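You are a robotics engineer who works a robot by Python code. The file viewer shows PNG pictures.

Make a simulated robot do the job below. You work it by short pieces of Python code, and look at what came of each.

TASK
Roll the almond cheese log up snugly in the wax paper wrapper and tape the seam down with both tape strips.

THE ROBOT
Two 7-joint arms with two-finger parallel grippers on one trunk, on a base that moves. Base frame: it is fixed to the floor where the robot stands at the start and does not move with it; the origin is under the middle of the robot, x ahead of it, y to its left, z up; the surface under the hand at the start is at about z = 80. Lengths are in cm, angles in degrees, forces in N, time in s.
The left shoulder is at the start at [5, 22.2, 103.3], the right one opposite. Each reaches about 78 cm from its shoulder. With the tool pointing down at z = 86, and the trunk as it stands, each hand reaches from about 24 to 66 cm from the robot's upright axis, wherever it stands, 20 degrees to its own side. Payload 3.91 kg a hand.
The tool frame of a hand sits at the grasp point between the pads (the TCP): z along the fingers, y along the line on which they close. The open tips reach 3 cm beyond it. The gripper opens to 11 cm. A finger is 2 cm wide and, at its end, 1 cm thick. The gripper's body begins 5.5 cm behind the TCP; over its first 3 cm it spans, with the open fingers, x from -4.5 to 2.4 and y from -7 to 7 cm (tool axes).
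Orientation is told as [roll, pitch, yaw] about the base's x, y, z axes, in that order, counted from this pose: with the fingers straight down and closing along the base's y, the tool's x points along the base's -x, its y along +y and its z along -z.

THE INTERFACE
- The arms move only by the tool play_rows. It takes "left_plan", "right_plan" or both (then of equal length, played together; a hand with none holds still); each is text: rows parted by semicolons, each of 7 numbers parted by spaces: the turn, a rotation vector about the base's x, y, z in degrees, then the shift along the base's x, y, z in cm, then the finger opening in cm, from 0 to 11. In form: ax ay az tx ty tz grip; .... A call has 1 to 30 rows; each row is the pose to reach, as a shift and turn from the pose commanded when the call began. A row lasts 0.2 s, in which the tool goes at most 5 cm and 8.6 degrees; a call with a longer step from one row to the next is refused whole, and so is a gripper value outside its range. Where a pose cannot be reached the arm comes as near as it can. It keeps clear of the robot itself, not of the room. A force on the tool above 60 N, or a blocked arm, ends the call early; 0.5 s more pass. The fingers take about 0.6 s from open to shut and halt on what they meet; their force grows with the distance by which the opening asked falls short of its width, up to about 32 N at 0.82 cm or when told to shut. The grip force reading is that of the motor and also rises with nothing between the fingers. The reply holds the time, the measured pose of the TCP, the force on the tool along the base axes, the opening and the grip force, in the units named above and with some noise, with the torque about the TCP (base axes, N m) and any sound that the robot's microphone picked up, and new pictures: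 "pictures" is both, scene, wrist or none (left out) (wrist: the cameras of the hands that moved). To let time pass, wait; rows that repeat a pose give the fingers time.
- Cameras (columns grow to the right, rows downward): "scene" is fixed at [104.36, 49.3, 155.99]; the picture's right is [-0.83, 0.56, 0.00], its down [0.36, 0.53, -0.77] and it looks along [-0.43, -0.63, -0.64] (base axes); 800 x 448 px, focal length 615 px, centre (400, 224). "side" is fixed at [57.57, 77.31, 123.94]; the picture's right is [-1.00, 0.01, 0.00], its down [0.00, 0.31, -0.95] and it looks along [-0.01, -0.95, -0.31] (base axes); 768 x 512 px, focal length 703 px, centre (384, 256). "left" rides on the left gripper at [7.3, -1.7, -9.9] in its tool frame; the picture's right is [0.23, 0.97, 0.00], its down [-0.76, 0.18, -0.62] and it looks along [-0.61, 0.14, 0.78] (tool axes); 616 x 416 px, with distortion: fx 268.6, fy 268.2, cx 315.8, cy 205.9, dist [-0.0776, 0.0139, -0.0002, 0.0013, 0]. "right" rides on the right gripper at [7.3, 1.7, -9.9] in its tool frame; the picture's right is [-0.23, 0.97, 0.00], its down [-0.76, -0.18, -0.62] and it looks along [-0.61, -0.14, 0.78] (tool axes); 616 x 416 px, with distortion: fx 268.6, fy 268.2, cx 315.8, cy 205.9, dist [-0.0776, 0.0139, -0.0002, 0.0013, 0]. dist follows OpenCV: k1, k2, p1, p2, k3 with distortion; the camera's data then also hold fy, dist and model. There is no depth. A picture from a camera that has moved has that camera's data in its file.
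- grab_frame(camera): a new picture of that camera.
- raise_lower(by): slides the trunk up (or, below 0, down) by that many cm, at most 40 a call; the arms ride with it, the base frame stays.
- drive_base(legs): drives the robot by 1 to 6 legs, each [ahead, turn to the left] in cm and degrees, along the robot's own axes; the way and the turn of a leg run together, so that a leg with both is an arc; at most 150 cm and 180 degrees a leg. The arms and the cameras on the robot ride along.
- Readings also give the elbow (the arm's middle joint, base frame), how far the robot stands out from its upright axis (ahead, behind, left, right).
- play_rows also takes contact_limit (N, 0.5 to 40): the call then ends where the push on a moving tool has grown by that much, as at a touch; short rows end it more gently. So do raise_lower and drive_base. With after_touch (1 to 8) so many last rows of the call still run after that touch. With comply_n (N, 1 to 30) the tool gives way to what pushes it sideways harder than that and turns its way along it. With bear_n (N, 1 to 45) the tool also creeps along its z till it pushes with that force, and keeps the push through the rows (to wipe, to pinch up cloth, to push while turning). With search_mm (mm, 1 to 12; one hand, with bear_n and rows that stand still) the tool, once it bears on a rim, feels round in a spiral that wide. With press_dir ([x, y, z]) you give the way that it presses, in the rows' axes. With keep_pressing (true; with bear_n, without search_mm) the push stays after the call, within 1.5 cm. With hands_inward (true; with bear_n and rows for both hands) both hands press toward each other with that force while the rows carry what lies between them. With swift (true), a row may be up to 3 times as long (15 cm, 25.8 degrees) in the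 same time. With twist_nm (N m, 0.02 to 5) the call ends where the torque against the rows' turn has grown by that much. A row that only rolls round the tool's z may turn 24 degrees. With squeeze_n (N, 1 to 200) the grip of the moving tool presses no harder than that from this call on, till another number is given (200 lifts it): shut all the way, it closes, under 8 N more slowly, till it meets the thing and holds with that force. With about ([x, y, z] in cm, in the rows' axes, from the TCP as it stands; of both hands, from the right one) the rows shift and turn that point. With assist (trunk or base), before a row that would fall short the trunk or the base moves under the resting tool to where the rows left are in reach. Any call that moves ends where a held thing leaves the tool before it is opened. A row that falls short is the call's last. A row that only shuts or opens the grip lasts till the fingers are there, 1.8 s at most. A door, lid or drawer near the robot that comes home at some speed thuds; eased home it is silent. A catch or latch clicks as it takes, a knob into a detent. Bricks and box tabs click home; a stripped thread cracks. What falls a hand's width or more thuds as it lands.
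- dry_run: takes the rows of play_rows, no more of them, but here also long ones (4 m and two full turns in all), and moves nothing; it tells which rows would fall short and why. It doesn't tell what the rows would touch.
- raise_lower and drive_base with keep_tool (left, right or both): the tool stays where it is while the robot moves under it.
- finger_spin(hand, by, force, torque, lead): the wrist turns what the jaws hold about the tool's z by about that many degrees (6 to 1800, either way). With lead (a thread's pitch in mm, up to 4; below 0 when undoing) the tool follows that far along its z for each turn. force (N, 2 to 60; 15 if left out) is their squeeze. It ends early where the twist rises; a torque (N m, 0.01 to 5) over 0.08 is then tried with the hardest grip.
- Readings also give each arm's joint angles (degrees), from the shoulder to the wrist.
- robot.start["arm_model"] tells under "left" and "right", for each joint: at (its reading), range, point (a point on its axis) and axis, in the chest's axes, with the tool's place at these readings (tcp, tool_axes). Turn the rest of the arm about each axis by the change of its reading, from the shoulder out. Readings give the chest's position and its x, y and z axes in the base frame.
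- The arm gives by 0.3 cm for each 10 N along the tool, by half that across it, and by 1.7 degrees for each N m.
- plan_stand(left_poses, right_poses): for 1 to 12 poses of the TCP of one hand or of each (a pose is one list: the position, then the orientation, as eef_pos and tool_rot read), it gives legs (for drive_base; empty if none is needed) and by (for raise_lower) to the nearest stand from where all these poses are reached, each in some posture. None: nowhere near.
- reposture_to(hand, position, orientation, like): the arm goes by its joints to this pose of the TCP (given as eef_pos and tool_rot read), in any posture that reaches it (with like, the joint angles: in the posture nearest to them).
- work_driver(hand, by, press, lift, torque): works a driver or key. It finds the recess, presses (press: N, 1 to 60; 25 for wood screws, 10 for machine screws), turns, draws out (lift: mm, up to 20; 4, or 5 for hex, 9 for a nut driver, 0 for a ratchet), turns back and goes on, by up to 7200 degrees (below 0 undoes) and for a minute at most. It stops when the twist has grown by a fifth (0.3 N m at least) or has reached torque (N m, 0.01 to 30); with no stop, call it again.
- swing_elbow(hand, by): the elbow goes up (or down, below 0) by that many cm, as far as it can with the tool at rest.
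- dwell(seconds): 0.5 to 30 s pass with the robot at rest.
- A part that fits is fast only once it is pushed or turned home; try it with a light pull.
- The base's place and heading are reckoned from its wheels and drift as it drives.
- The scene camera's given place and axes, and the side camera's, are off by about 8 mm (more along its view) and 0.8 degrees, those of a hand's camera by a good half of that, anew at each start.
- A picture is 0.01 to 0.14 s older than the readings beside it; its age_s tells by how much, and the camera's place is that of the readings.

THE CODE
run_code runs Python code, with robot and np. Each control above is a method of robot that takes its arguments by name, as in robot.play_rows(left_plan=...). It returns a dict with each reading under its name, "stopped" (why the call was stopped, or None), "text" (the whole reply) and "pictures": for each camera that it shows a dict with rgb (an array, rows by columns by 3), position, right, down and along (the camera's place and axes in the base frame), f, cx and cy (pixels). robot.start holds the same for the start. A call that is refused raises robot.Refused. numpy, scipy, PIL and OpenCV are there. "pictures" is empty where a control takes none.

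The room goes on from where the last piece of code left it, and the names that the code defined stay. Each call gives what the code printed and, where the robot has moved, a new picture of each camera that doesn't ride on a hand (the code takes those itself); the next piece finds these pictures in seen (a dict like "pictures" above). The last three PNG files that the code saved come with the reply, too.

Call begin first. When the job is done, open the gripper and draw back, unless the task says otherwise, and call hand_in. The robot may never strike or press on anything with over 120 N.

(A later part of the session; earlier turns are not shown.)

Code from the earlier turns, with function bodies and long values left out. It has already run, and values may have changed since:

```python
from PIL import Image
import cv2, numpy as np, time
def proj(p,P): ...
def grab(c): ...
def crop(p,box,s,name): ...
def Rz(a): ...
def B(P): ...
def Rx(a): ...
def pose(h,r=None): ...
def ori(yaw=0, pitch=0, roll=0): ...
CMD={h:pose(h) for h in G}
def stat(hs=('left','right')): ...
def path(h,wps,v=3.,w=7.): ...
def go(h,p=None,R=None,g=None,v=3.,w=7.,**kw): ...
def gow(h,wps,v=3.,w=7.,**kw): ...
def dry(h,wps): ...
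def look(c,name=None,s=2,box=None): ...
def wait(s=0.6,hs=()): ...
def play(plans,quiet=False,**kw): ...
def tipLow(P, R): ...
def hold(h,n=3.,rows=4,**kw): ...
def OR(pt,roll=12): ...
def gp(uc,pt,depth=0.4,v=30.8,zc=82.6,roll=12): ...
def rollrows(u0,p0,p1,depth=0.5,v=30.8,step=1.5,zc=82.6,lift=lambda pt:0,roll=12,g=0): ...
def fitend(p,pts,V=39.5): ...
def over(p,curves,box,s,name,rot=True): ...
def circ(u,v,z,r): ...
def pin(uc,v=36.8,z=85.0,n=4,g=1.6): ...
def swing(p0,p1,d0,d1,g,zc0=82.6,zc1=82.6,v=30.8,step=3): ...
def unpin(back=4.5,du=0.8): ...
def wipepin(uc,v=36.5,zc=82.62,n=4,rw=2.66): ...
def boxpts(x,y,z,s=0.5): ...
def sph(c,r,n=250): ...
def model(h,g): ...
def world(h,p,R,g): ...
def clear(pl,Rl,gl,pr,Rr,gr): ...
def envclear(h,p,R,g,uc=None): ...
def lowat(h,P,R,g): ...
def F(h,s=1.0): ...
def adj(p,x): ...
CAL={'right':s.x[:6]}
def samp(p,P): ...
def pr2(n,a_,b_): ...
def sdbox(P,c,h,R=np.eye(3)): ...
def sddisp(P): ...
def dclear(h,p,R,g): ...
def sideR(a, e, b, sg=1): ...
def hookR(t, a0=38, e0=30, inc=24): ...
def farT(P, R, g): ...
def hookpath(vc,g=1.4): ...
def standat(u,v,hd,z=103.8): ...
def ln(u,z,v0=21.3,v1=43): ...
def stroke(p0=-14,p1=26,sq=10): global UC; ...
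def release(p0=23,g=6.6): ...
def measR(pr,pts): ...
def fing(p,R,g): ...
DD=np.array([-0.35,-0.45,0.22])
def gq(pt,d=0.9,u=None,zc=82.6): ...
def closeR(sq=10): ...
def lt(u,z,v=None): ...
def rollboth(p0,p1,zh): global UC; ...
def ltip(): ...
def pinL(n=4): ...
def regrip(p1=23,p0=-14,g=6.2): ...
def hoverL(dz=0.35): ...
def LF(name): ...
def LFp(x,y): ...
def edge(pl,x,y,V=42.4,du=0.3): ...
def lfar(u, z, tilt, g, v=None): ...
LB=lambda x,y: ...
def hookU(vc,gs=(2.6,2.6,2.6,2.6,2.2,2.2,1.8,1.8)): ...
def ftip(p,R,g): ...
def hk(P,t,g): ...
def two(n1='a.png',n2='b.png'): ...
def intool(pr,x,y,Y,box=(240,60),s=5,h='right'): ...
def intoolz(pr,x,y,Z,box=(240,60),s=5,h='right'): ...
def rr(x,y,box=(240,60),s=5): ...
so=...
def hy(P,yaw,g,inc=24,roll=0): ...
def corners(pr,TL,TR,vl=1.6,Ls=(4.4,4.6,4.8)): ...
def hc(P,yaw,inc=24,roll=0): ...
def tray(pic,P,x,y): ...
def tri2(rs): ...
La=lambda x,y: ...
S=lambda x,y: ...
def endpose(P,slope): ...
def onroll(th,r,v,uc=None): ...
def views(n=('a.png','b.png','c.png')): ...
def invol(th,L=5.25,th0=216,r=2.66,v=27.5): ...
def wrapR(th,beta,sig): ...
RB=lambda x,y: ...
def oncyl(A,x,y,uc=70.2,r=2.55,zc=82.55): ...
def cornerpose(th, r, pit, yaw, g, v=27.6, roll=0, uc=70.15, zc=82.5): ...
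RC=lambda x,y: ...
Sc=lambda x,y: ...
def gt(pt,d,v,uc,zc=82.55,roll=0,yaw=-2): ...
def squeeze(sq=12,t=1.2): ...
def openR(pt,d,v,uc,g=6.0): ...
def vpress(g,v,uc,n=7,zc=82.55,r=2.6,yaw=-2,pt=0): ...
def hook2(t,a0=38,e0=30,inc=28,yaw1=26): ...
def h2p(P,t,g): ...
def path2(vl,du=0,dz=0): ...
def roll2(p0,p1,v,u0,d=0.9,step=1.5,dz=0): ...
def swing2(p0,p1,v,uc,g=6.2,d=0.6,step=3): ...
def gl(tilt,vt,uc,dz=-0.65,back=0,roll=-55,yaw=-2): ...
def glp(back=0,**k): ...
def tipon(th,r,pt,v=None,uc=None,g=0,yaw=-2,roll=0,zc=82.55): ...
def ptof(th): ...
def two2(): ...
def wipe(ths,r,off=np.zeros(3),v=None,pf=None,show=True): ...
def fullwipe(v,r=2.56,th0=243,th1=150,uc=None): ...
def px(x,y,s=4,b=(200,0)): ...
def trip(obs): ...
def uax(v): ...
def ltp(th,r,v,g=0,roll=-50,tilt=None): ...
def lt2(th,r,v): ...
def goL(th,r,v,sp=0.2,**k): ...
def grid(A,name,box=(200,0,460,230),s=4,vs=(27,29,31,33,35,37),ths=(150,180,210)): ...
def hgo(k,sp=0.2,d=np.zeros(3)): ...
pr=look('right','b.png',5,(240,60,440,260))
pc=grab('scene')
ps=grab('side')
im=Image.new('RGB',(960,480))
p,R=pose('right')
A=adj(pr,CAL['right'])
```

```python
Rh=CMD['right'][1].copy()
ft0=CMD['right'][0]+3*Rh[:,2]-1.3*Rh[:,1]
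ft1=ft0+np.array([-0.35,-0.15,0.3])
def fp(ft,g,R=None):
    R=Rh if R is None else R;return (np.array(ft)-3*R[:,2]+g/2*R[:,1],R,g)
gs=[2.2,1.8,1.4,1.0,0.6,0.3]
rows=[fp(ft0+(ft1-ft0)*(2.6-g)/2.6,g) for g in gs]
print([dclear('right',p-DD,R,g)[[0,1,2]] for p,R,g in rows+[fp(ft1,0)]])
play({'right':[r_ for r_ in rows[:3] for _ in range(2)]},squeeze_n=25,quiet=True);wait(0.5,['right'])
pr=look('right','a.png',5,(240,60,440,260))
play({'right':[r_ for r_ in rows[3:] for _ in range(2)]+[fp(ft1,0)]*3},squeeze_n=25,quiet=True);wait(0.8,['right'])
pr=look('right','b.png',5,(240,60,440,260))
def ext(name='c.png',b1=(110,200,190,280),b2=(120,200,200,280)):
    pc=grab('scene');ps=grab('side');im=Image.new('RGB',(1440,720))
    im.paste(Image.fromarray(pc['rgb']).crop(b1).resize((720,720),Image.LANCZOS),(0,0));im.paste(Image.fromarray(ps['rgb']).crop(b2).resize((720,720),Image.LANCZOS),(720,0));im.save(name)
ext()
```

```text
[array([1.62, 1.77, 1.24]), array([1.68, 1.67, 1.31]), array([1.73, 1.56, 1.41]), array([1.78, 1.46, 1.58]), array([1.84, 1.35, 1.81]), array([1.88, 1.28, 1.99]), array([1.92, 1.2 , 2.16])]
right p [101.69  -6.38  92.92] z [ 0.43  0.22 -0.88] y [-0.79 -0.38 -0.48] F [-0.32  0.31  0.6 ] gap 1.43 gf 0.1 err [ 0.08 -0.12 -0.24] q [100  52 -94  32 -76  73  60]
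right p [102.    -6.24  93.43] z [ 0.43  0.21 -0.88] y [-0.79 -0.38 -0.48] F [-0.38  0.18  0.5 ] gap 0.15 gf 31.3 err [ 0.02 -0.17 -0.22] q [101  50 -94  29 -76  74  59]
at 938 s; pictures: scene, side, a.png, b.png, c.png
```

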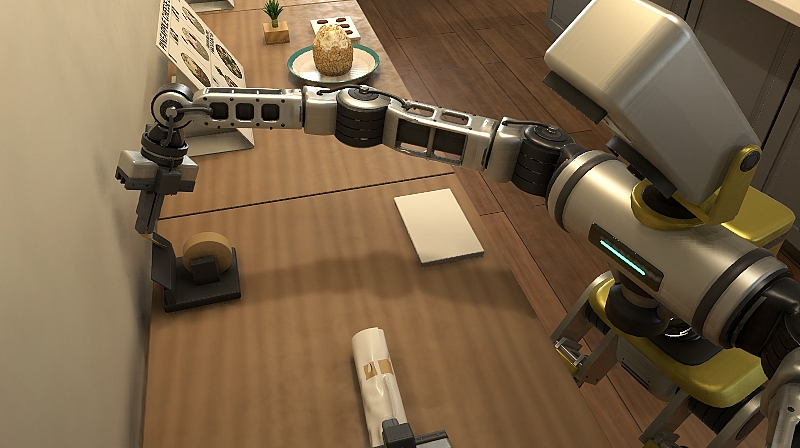

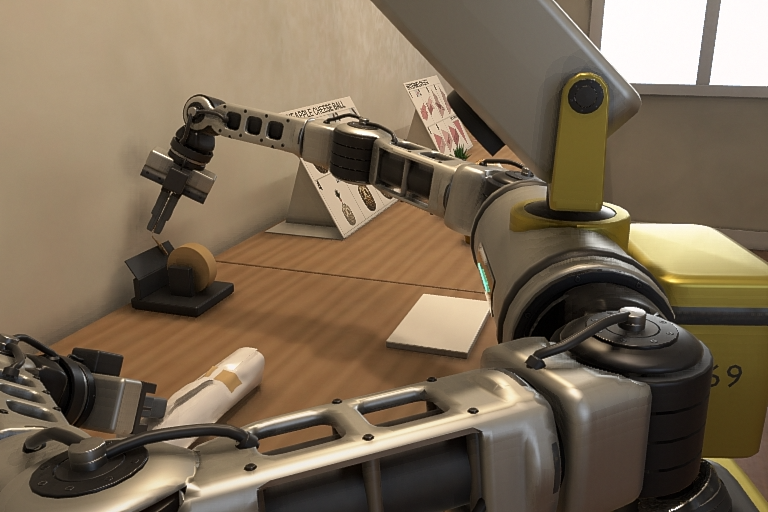

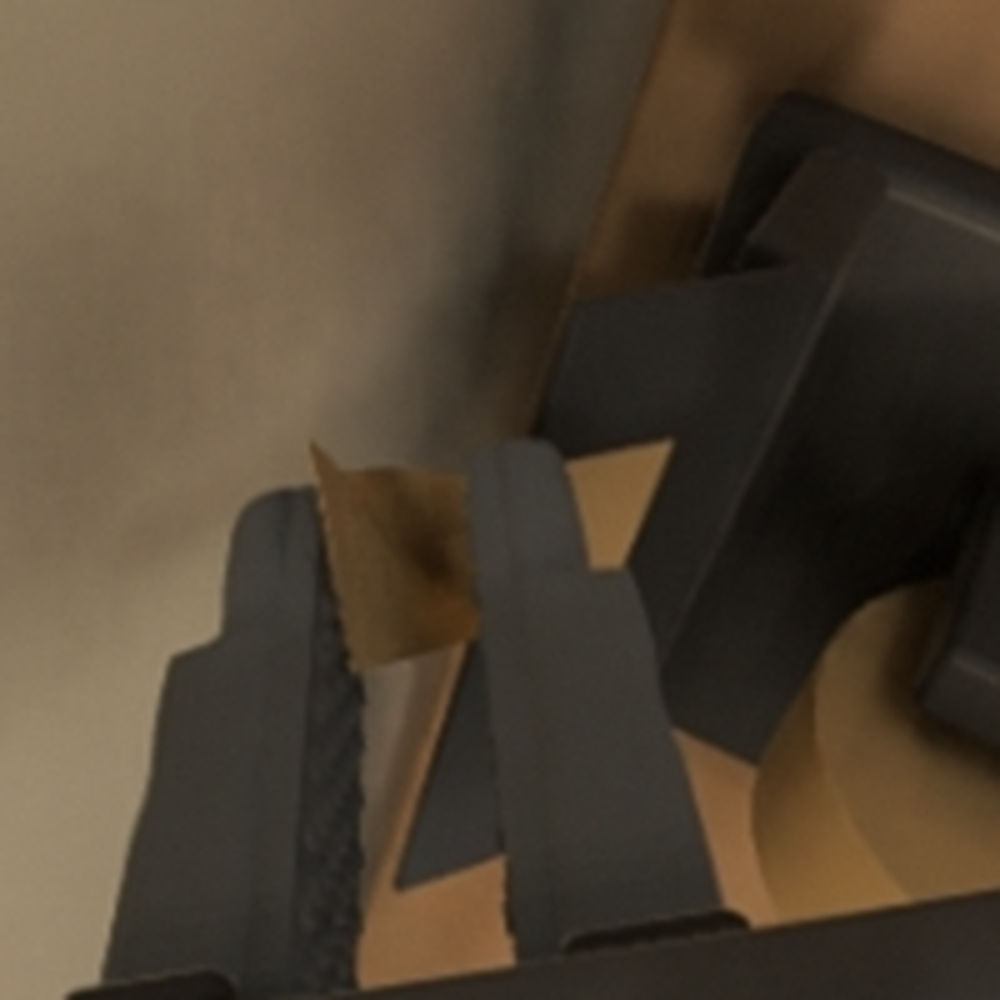

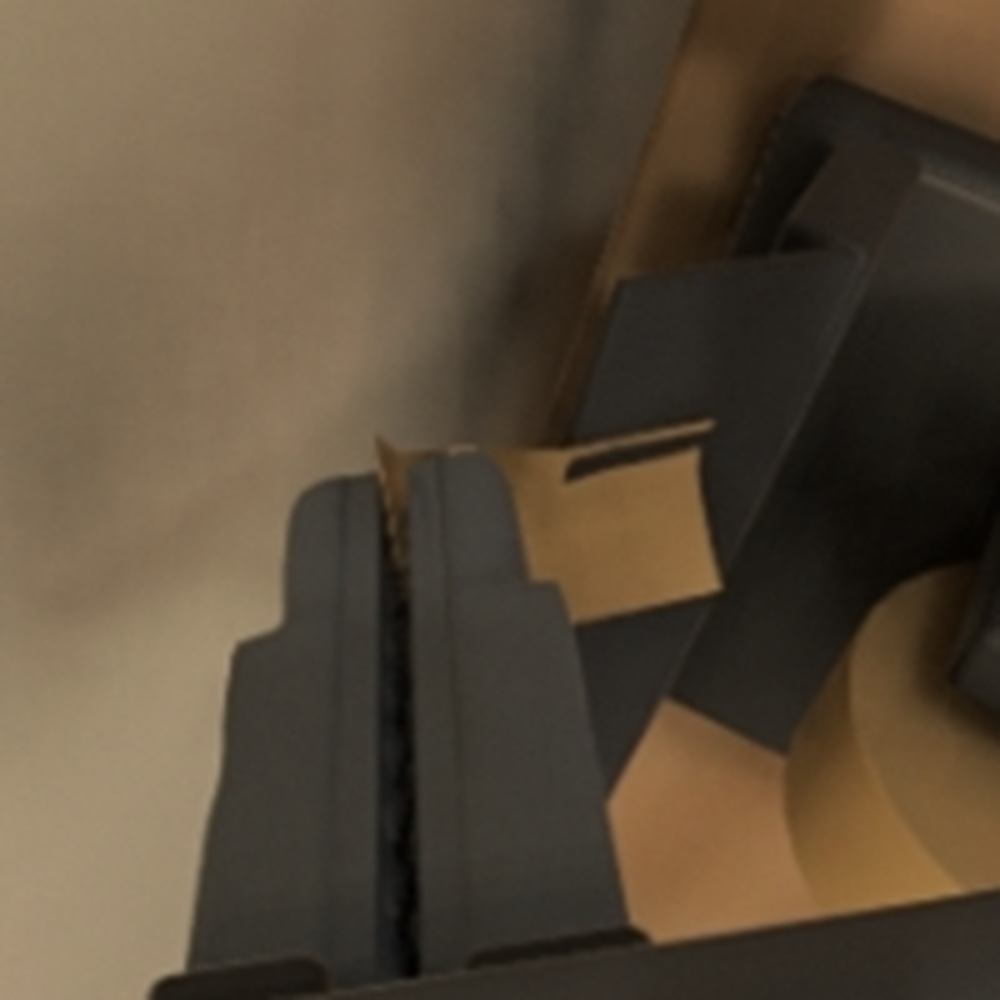

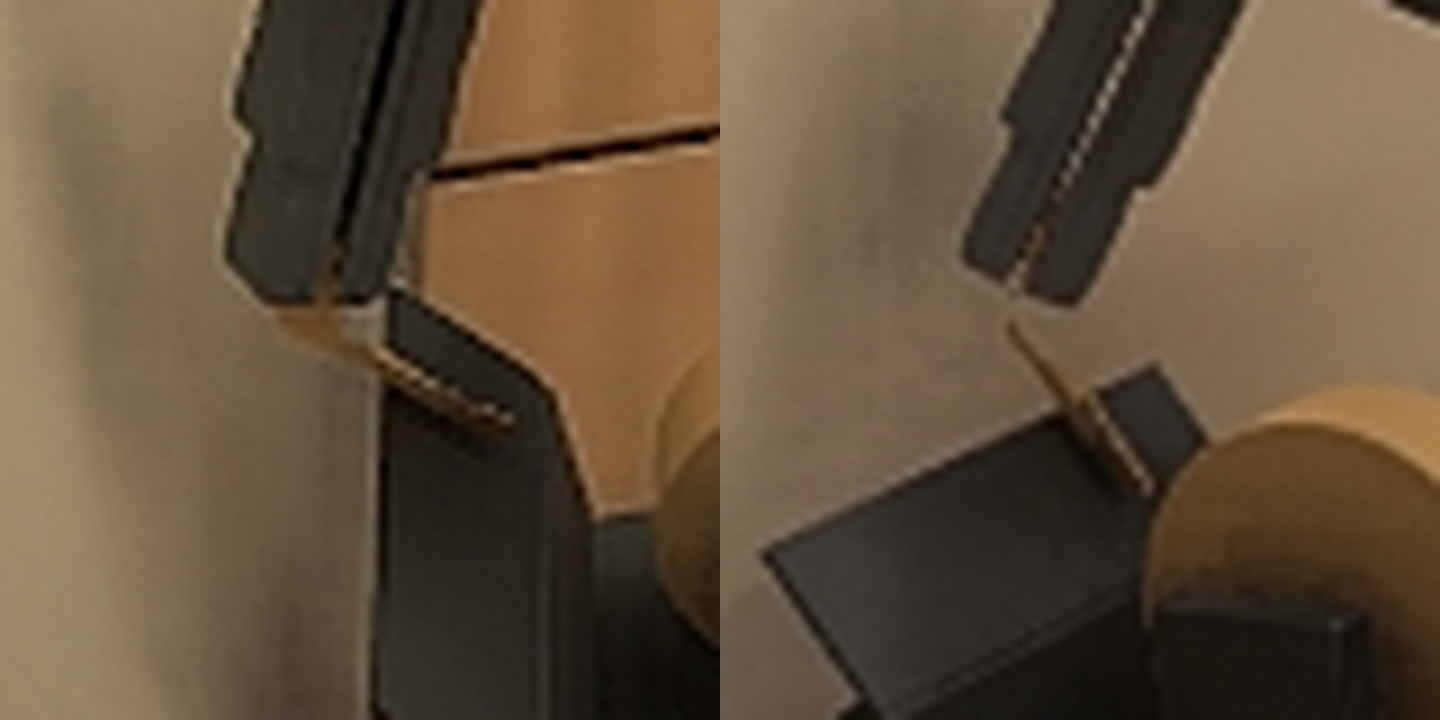

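```python
for k,ft in enumerate([[102.3,-5.6,91.5],[101.3,-5.6,92.0],[100.4,-5.6,92.6]]):
    w=fp(ft,0);print(dclear('right',w[0]-DD,w[1],0));go('right',*w,v=0.15,quiet=True);wait(0.5,['right'])
    ext('abc'[k]+'.png')
```

```text
[ 2.87  2.15  2.7   7.06 16.16]
right p [101.03  -6.39  93.86] z [ 0.43  0.21 -0.88] y [-0.79 -0.38 -0.48] F [ 0.32 -0.31 -0.8 ] gap 0.15 gf 32.2 err [-0.01 -0.17 -0.29] q [102  54 -94  36 -77  74  62]
[ 3.87  3.15  3.48  7.66 16.66]
right p [99.79 -6.36 94.47] z [ 0.43  0.22 -0.88] y [-0.79 -0.38 -0.48] F [-0.4  -0.67 -0.6 ] gap 0.15 gf 32.3 err [-0.25 -0.14 -0.18] q [103  57 -95  43 -78  74  66]
[ 4.77  4.05  3.42  8.39 17.26]
right p [98.99 -6.33 95.01] z [ 0.43  0.22 -0.88] y [-0.79 -0.38 -0.48] F [ 0.54 -0.34 -0.1 ] gap 0.15 gf 32.4 err [-0.14 -0.11 -0.24] q [105  60 -95  48 -79  74  68]
at 946 s; pictures: scene, side, a.png, b.png, c.png
```

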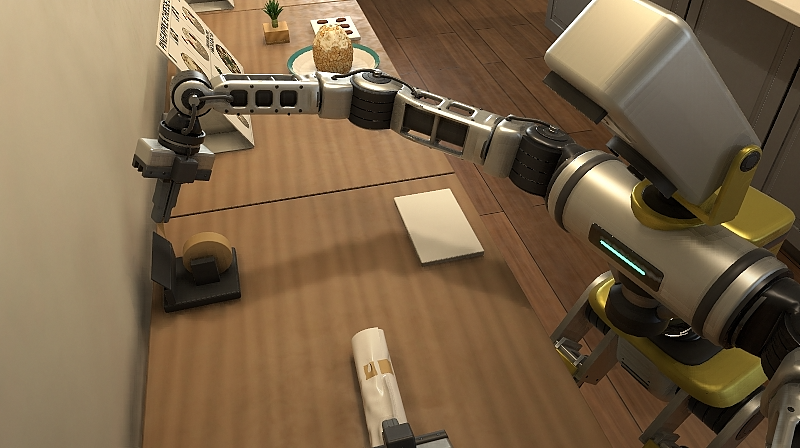

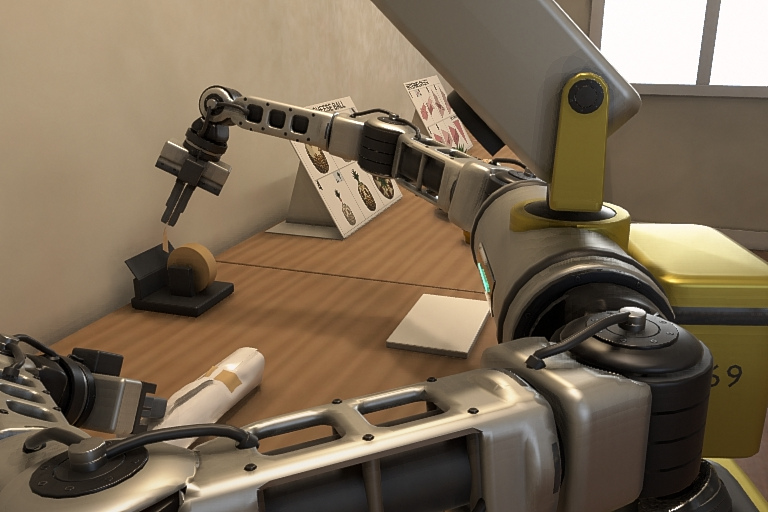

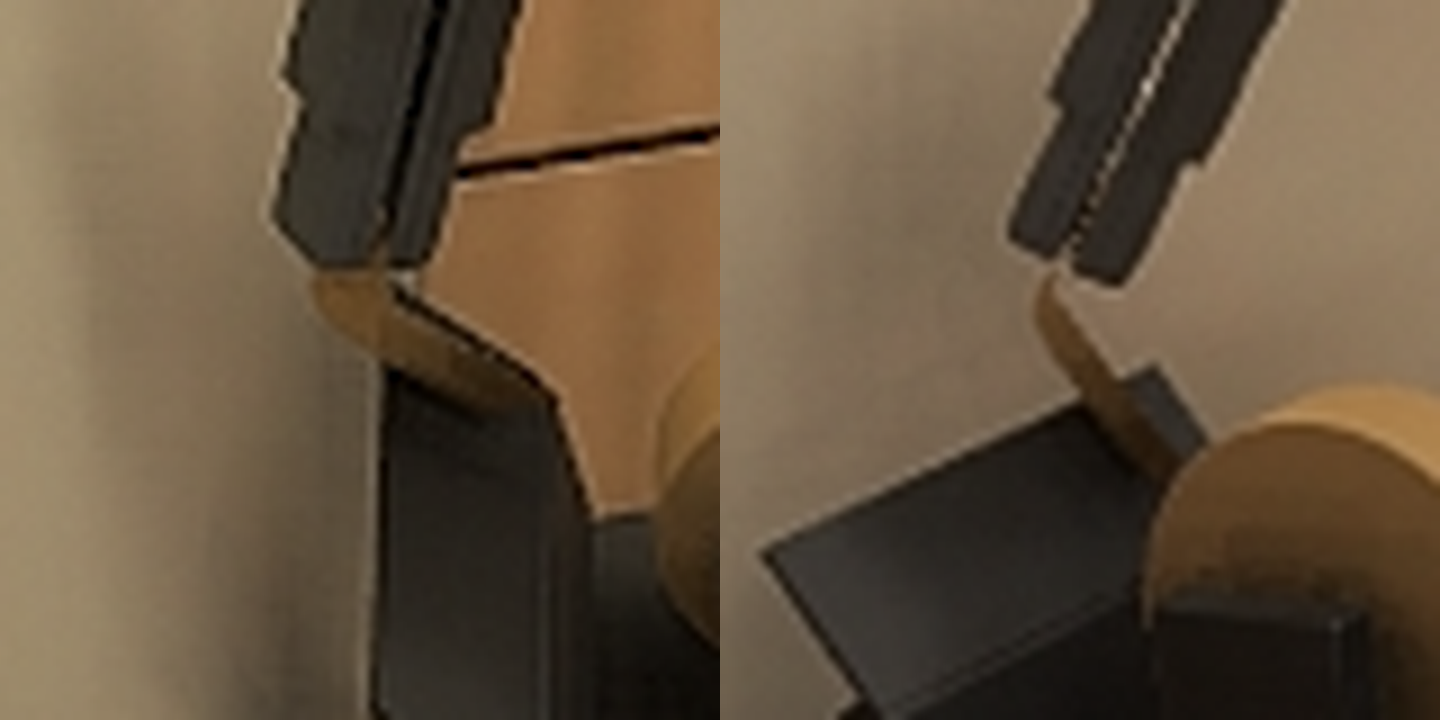

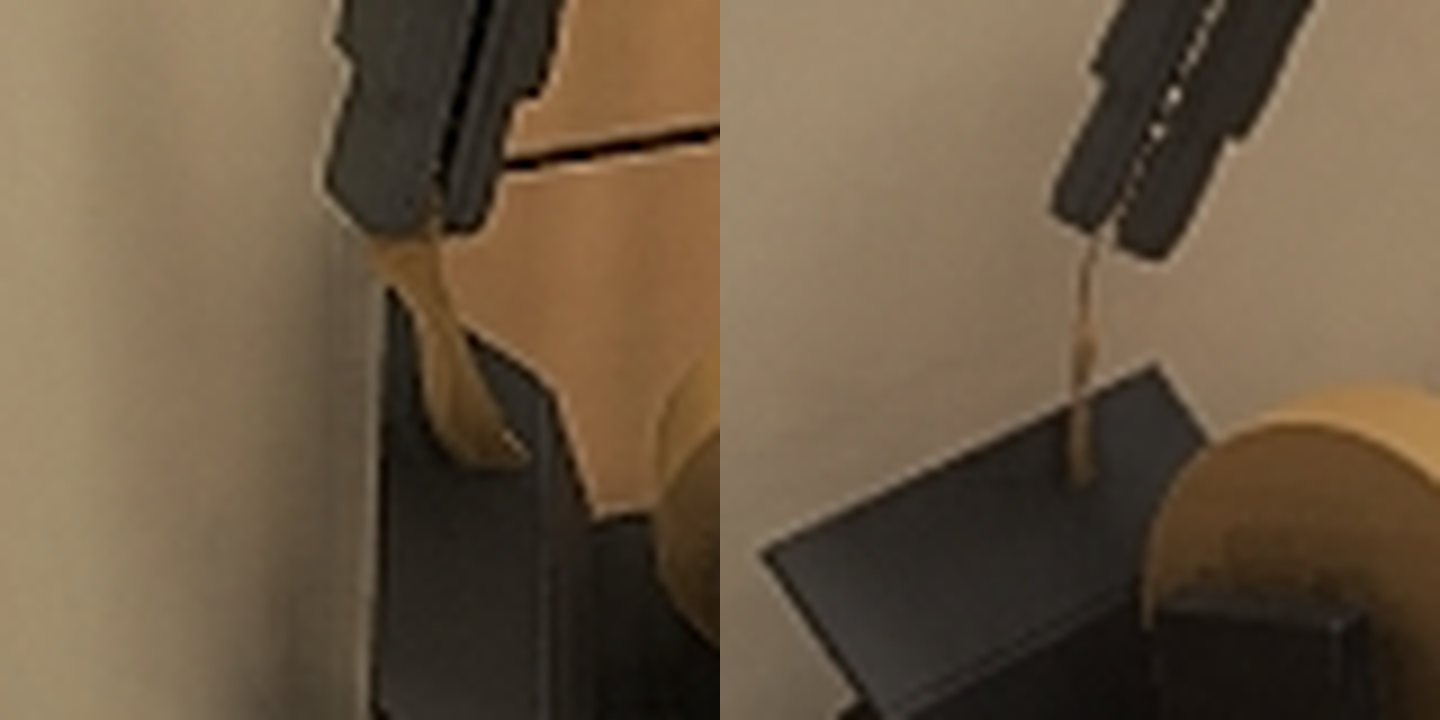

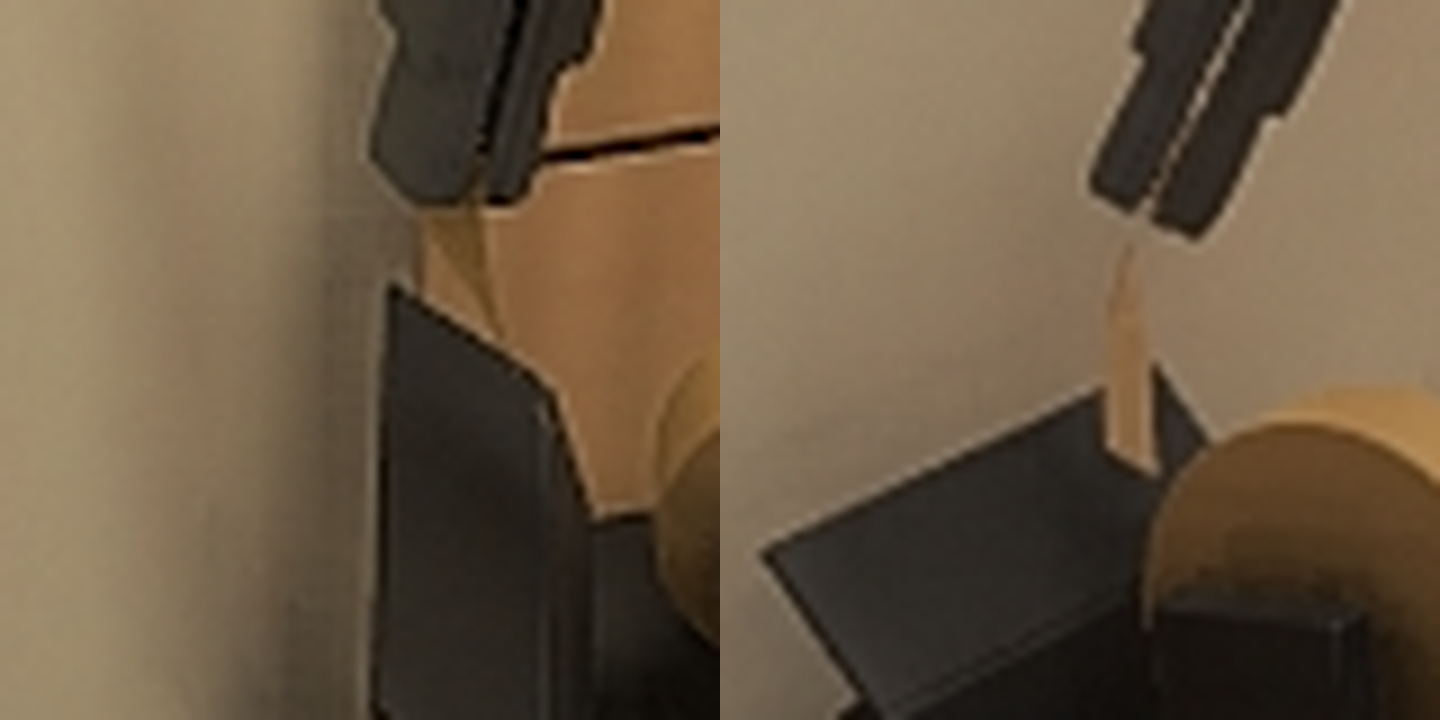

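```python
go('right',*fp([99,-5.0,97],0),v=0.7,quiet=True)
WP=[(np.array([90,4,102.]),ori(-215,-20,-5),0),(np.array([80,14,101.]),ori(-150,-10),0),(np.array([80,24,97.]),ori(-90,0,20),0)]
rows=path('right',WP,2.0,6)
print(np.array([dclear('right',p-DD,R,g) for p,R,g in rows]).min(0),min(clear(*CMD['left'],0,*w) for w in rows))
dry('right',[w[:2] for w in WP])
gow('right',WP,v=1.6,w=5,quiet=True);wait(0.8);stat()
M1=dict(P=pose('right'),r=adj(look('right','a.png',5,(240,60,440,260)),CAL['right']),s=grab('side'),c=grab('scene'),l=grab('left'))
crop(M1['s'],(110,270,230,390),8,'b.png');crop(M1['c'],(250,280,370,400),8,'c.png')
```

```text
[ 7.3   6.44  6.42 13.09 21.09] 14.61
every row is in reach
left p [72.43 39.91 87.4 ] z [-0.06 -0.84 -0.53] y [ 1.   -0.03 -0.05] F [-0.63 -0.01  3.1 ] gap 0.01 gf 0.2 err [0.03 0.   0.  ] q [ 89  29 -97  82 -33  59 105]
right p [79.85 23.93 96.81] z [-0.01  0.34 -0.94] y [ 1.    0.   -0.01] F [ 0.56  0.51 -0.2 ] gap 0.15 gf 32.1 err [-0.15 -0.07 -0.19] q [108  50 -91  94 -68  84 -28]
at 957 s; pictures: scene, side, a.png, b.png, c.png
```

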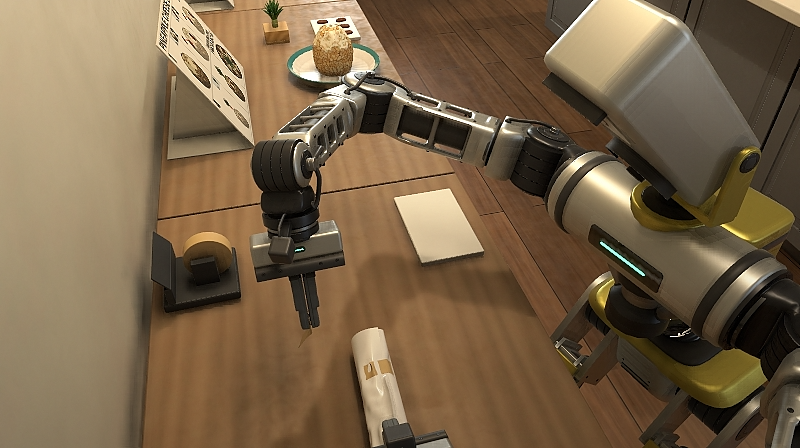

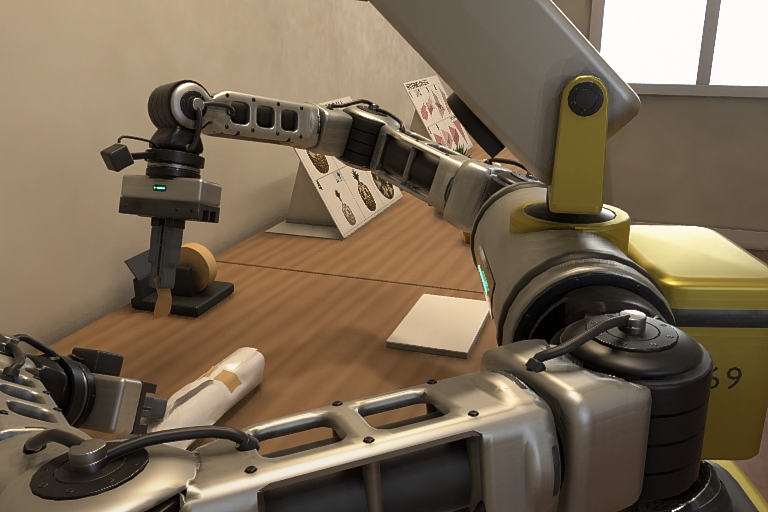

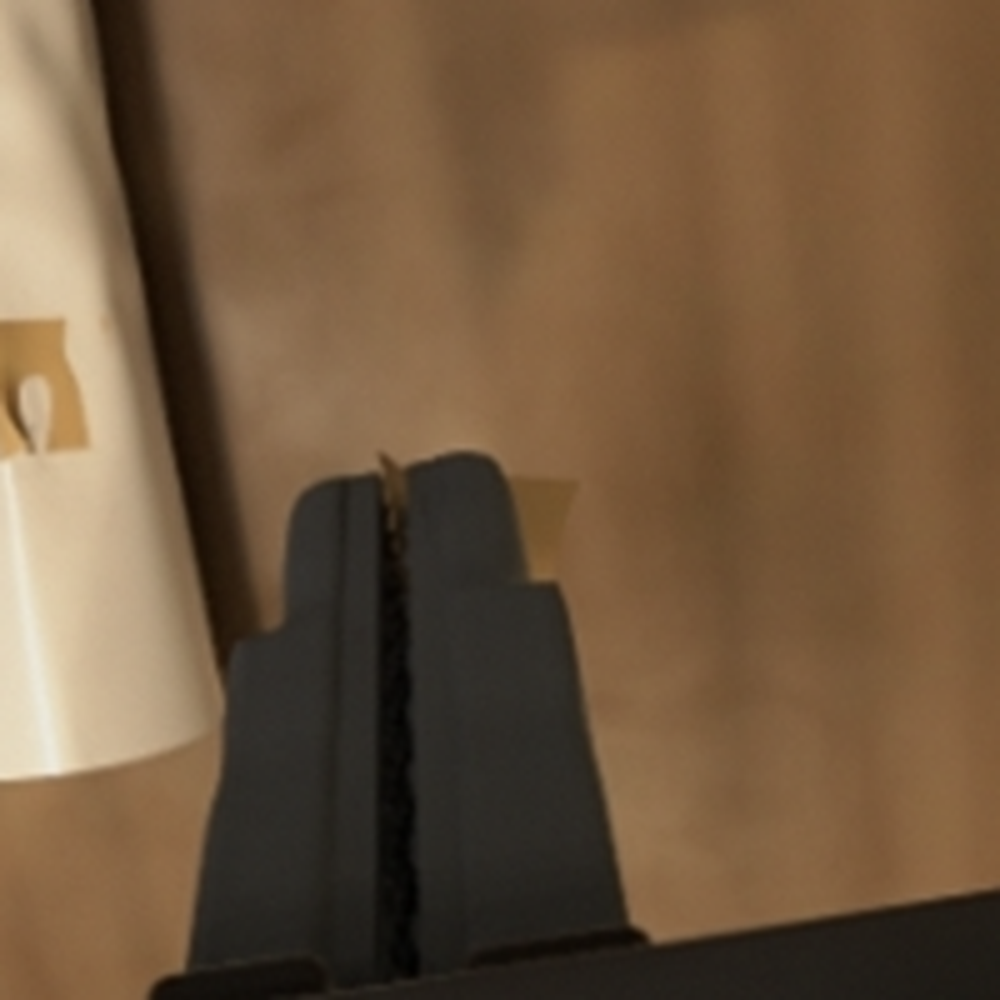

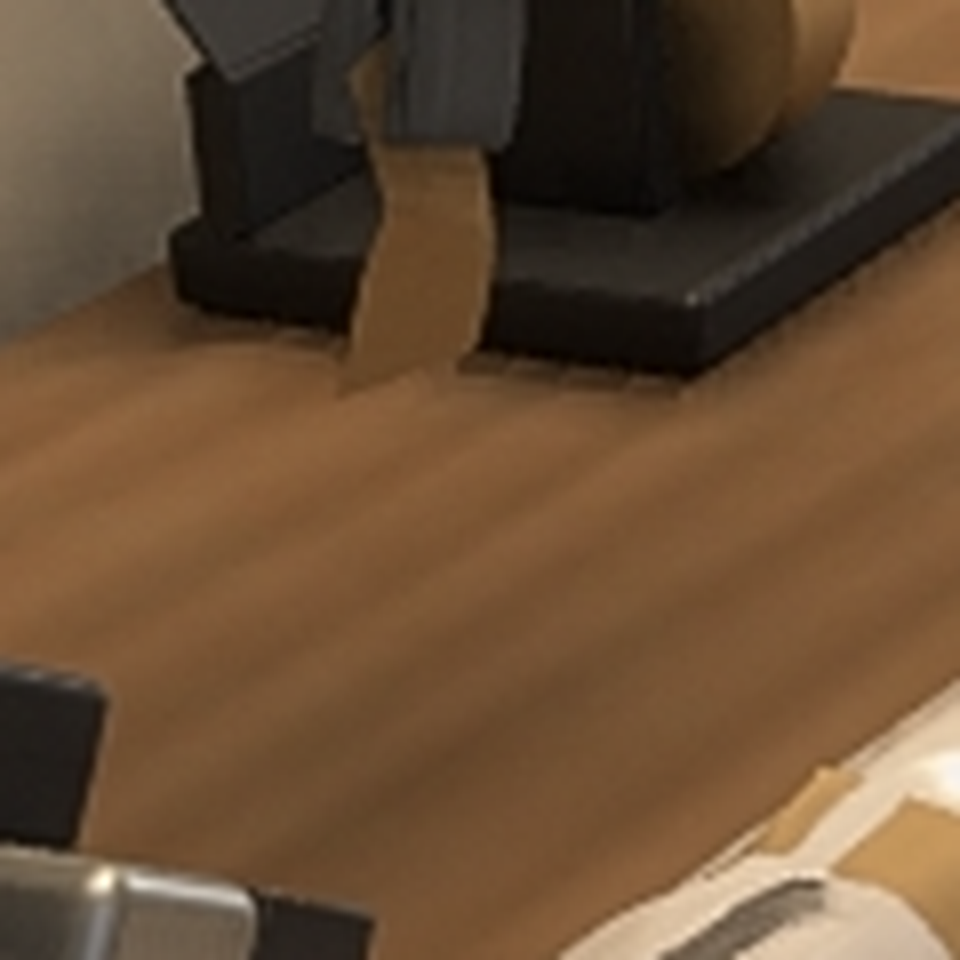

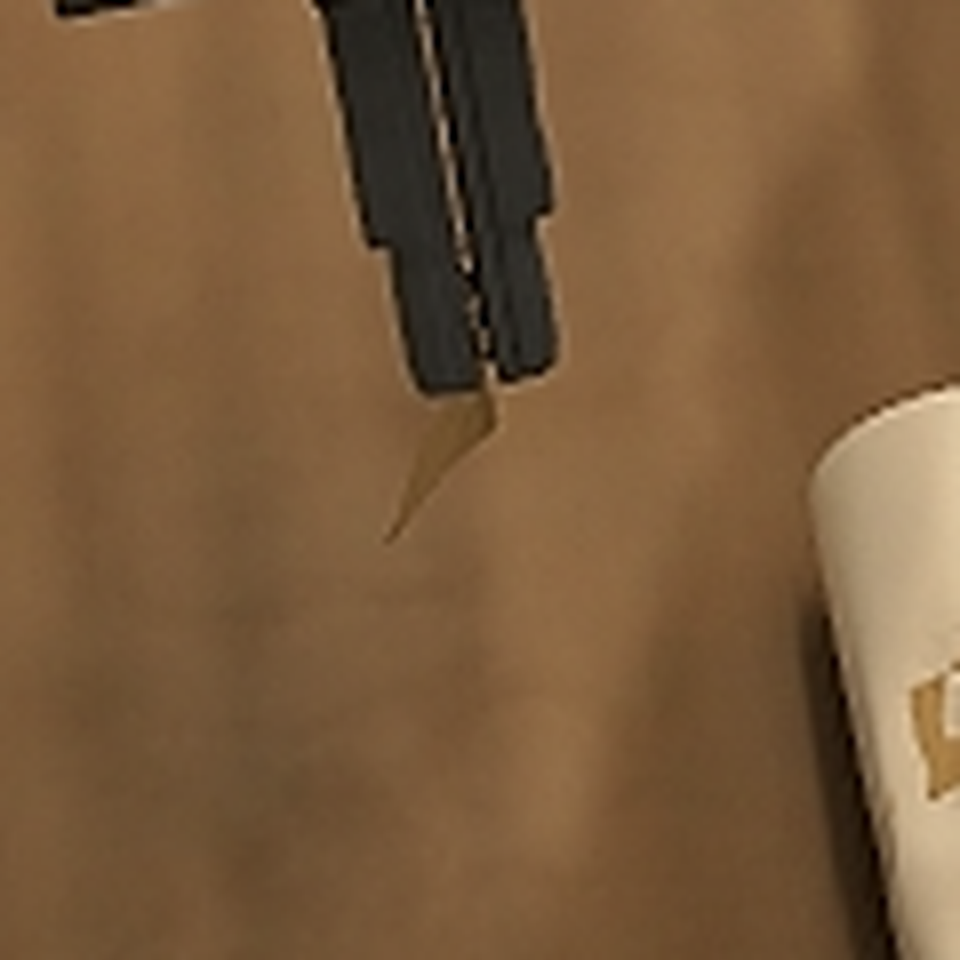

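```python
go('right',[76,24,99],Rz(50)@ori(-90,0,20),0,v=1.5,w=5,quiet=True);wait(0.8,['right'])
M2=dict(P=pose('right'),s=grab('side'),c=grab('scene'),l=grab('left'))
def cropat(pic,X,h,s,name):
    x,y=proj(pic,B(np.array([X])))[0];b=(int(x)-h,int(y)-h,int(x)+h,int(y)+h);crop(pic,b,s,name);return b
p,R=M2['P'];X=p+R@np.array([-1,0.5,5])
M2['bs']=cropat(M2['s'],X,35,14,'a.png');M2['bc']=cropat(M2['c'],X,35,14,'b.png');print(M2['bs'],M2['bc'],so)
p,R=M1['P'];X=p+R@np.array([-1,0.5,5]);M1['bl']=cropat(M1['l'],X,45,11,'c.png');print(M1['bl'],list(CAL))
```

```text
right p [75.98 23.87 98.73] z [-0.27  0.21 -0.94] y [ 0.64  0.77 -0.01] F [-1.04 -0.36  0.1 ] gap 0.15 gf 32.5 err [-0.02 -0.13 -0.27] q [105  44 -85  88 -59 101 -73]
(159, 255, 229, 325) (303, 275, 373, 345) [-2.51  3.59]
(319, 198, 409, 288) ['right']
at 961 s; pictures: scene, side, a.png, b.png, c.png
```

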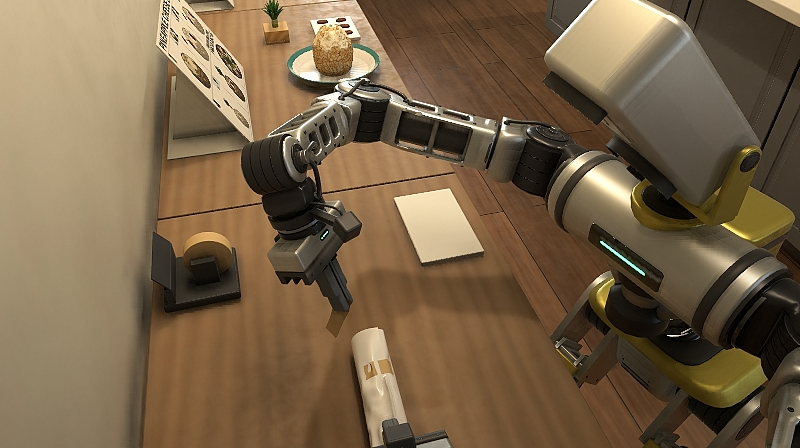

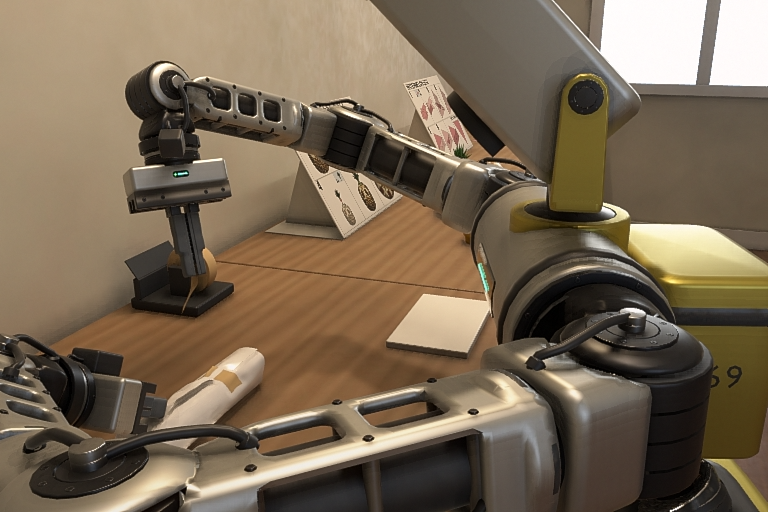

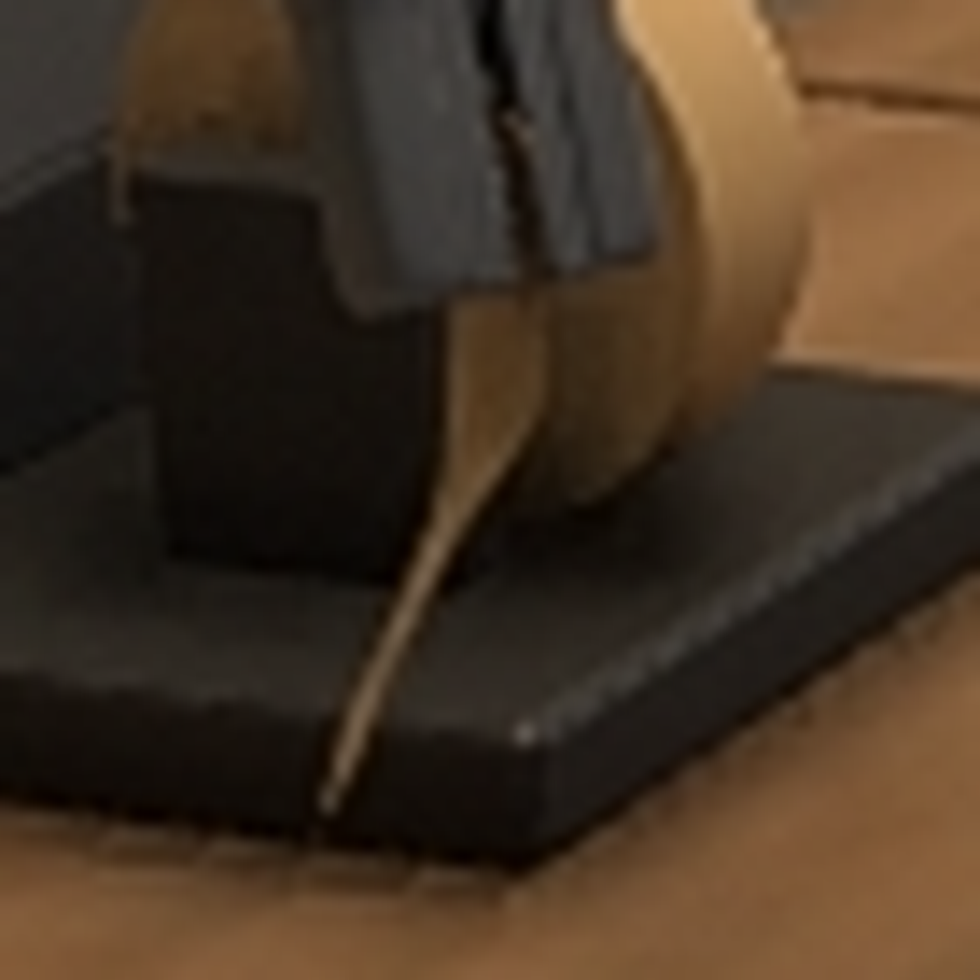

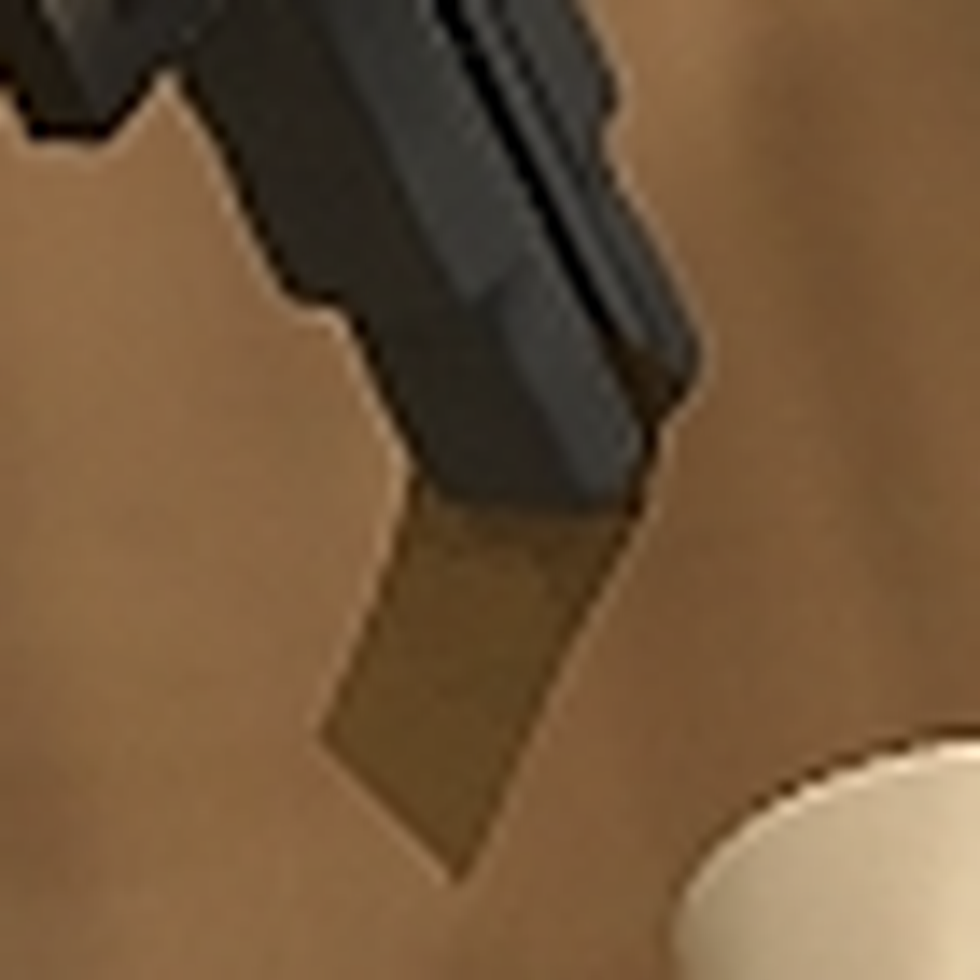

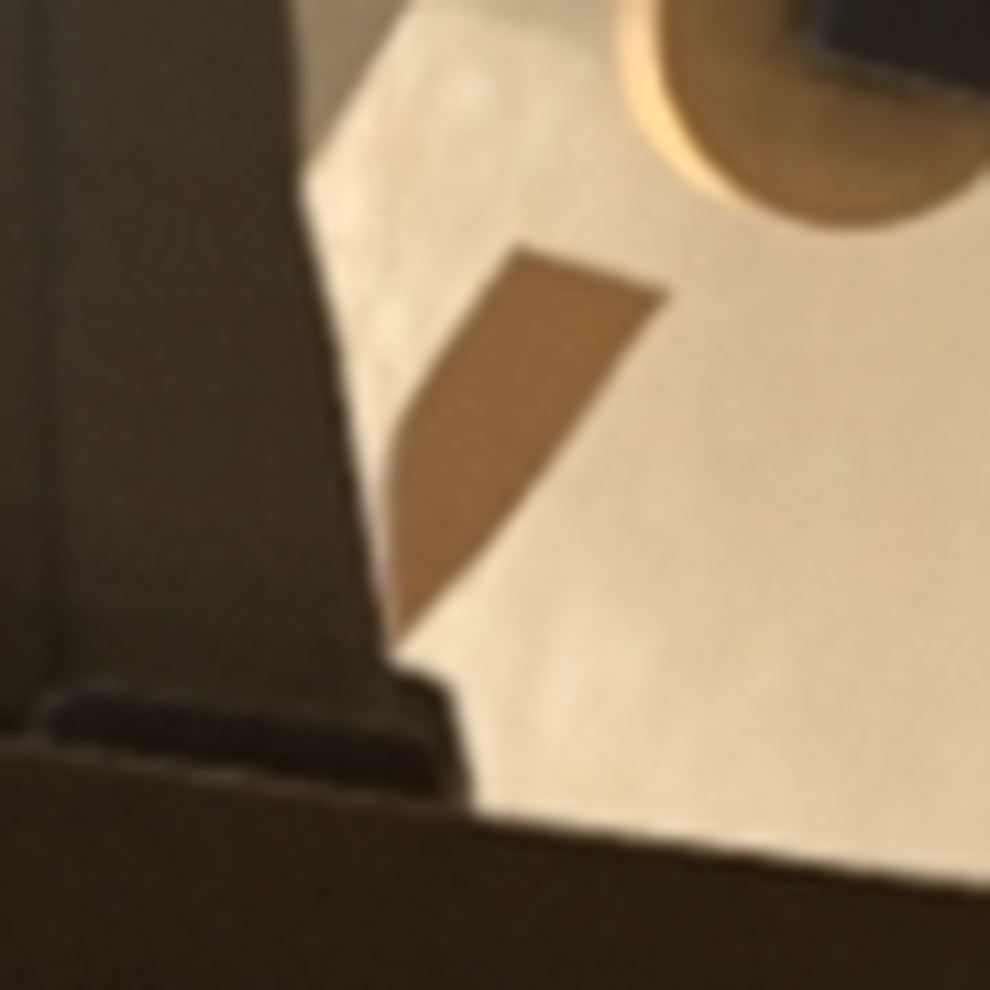

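```python
def cp(b,s,x,y): return np.array([b[0]+(x+.5)/s-.5,b[1]+(y+.5)/s-.5])
def obs(M,key,b,s,pt,ref=None):
    q=cp(b,s,*pt)
    if ref is not None:
        p,R=M['P'];o=cp(b,s,*ref)-proj(M[key],B(np.array([p+R@np.array([0.9,0,3])])))[0];q=q-o;print(key,'off',o.round(1))
    return tray(M[key],M['P'],*q)
rA=[obs(M1,'r',(240,60),5,(580,482)),obs(M1,'s',(110,270),8,(338,397),(378,145)),obs(M1,'c',(250,280),8,(386,545),(490,385)),obs(M2,'s',(159,255),14,(315,835),(530,278)),obs(M2,'c',(303,275),14,(458,885),(645,440)),obs(M1,'l',(319,198),11,(672,294))]
rB=[obs(M1,'s',(110,270),8,(455,362),(378,145)),obs(M2,'s',(159,255),14,(335,800),(530,278)),obs(M2,'c',(303,275),14,(318,738),(645,440)),obs(M1,'l',(319,198),11,(518,245))]
print(tri2(rA),tri2(rA[:5]));print(tri2(rB),tri2(rB[:3]))
# points higher up on the two edges
rA2=[obs(M1,'s',(110,270),8,(385,220),(378,145)),obs(M1,'c',(250,280),8,(497,428),(490,385)),obs(M2,'s',(159,255),14,(545,415),(530,278))]
print('bend A',tri2(rA2))
```

```text
s off [-2.5  3.3]
c off [2.1 8.4]
s off [-3.4  2.2]
c off [2.2 8.4]
s off [-2.5  3.3]
s off [-3.4  2.2]
c off [2.2 8.4]
(array([-2.  ,  1.98,  7.2 ]), [0.1, 0.25, 0.13, 0.16, 0.02, 0.28]) (array([-1.97,  2.04,  7.2 ]), [0.16, 0.18, 0.08, 0.17, 0.03])
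(array([-3.84,  1.09,  6.63]), [0.35, 0.58, 0.29, 0.46]) (array([-3.84,  1.25,  6.71]), [0.25, 0.48, 0.41])
s off [-2.5  3.3]
c off [2.1 8.4]
s off [-3.4  2.2]
bend A (array([ 0.46, -0.  ,  4.12]), [0.04, 0.06, 0.05])
at 961 s; pictures: none, as the robot has not moved
```

```python
E0=np.array([-2.92,1.58,6.93]);lT=np.array([-0.49,0.48,0.73]);lT/=np.linalg.norm(lT);wT=np.array([0.87,0.40,0.30]);wT-=lT*(wT@lT);wT/=np.linalg.norm(wT)
MT=np.c_[wT,np.cross(lT,wT),lT];PSI=-2
def onroll(th,r,v,uc=None): return np.array([uax(v)-r*np.sin(np.radians(th)),v,82.55-r*np.cos(np.radians(th))])
V2=34.9
LP=(*CMD['left'],0)
p,R=endpose(onroll(236,2.7,V2),66);print('tack',p.round(2),'z',R[:,2].round(2),'x',R[:,0].round(2),'tips',(p+3*R[:,2]).round(2),clear(*LP,p,R,0))
L=5.25;TH0=236;SIG=33
def wpose(th,beta,sig=SIG,L=L,xc=0.0,extra=0):
    X,rem=invol(th,L,TH0,2.66,V2);X=X+[0,0,0];R=wrapR(th,beta,sig)
    R=Rx(extra)@R
    return X-R@np.array([xc,0,3]),R,0
print('invol start',invol(236,L,236,2.66,V2))
for th,beta in [(236,35),(220,45),(200,60),(180,75),(165,88),(150,100),(140,110)]:
    p,R,g=wpose(th,beta);Fp,Bd=world('right',p,R,0)
    rad=np.hypot(Fp[:,0]-uax(Fp[:,1]),Fp[:,2]-82.55).min()
    print(th,beta,'tips',(p+3*R[:,2]).round(2),'z',R[:,2].round(2),'x',R[:,0].round(2),'clear',[clear(*LP,*wpose(th,beta,extra=e)) for e in (0,10,20)],[clear(*ltp(183,2.42,37.9,roll=-70),*wpose(th,beta,extra=e)) for e in (0,10,20)],'rad',rad.round(2))
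print(np.vstack(world('left',*ltp(183,2.42,37.9,roll=-70)))[:,2].min())
```

```text
tack [73.58 34.64 91.72] z [-0.25  0.32 -0.91] x [-0.3   0.87  0.39] tips [72.83 35.6  88.97] 2.23
invol start (array([71.22, 34.9 , 88.39]), np.float64(5.25))
236 35 tips [71.22 34.9  88.39] z [-0.08  0.45 -0.89] x [-0.28  0.85  0.45] clear [np.float64(2.33), np.float64(2.5), np.float64(2.54)] [np.float64(2.36), np.float64(2.57), np.float64(2.68)] rad 5.41
220 45 tips [70.2  34.9  87.48] z [ 0.01  0.38 -0.92] x [-0.39  0.85  0.35] clear [np.float64(1.59), np.float64(1.81), np.float64(1.96)] [np.float64(1.67), np.float64(1.88), np.float64(2.1)] rad 4.75
200 60 tips [69.49 34.9  86.27] z [ 0.11  0.27 -0.96] x [-0.48  0.86  0.19] clear [np.float64(1.53), np.float64(1.59), np.float64(1.69)] [np.float64(1.74), np.float64(1.79), np.float64(1.88)] rad 3.91
180 75 tips [69.3  34.9  85.21] z [ 0.22  0.13 -0.97] x [-0.52  0.86 -0.  ] clear [np.float64(2.01), np.float64(1.98), np.float64(1.98)] [np.float64(2.15), np.float64(2.15), np.float64(2.17)] rad 3.19
165 88 tips [69.37 34.9  84.61] z [ 0.29  0.01 -0.96] x [-0.5   0.86 -0.14] clear [np.float64(2.09), np.float64(2.13), np.float64(2.1)] [np.float64(2.24), np.float64(2.21), np.float64(2.23)] rad 2.75
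150 100 tips [69.53 34.9  84.22] z [ 0.36 -0.11 -0.93] x [-0.44  0.85 -0.27] clear [np.float64(1.95), np.float64(2.14), np.float64(2.12)] [np.float64(2.02), np.float64(2.19), np.float64(2.19)] rad 2.49
140 110 tips [69.63 34.9  84.08] z [ 0.38 -0.2  -0.9 ] x [-0.39  0.85 -0.35] clear [np.float64(1.7), np.float64(1.93), np.float64(2.09)] [np.float64(1.8), np.float64(2.02), np.float64(2.14)] rad 2.32
80.75419860702769
at 961 s; pictures: none, as the robot has not moved
```

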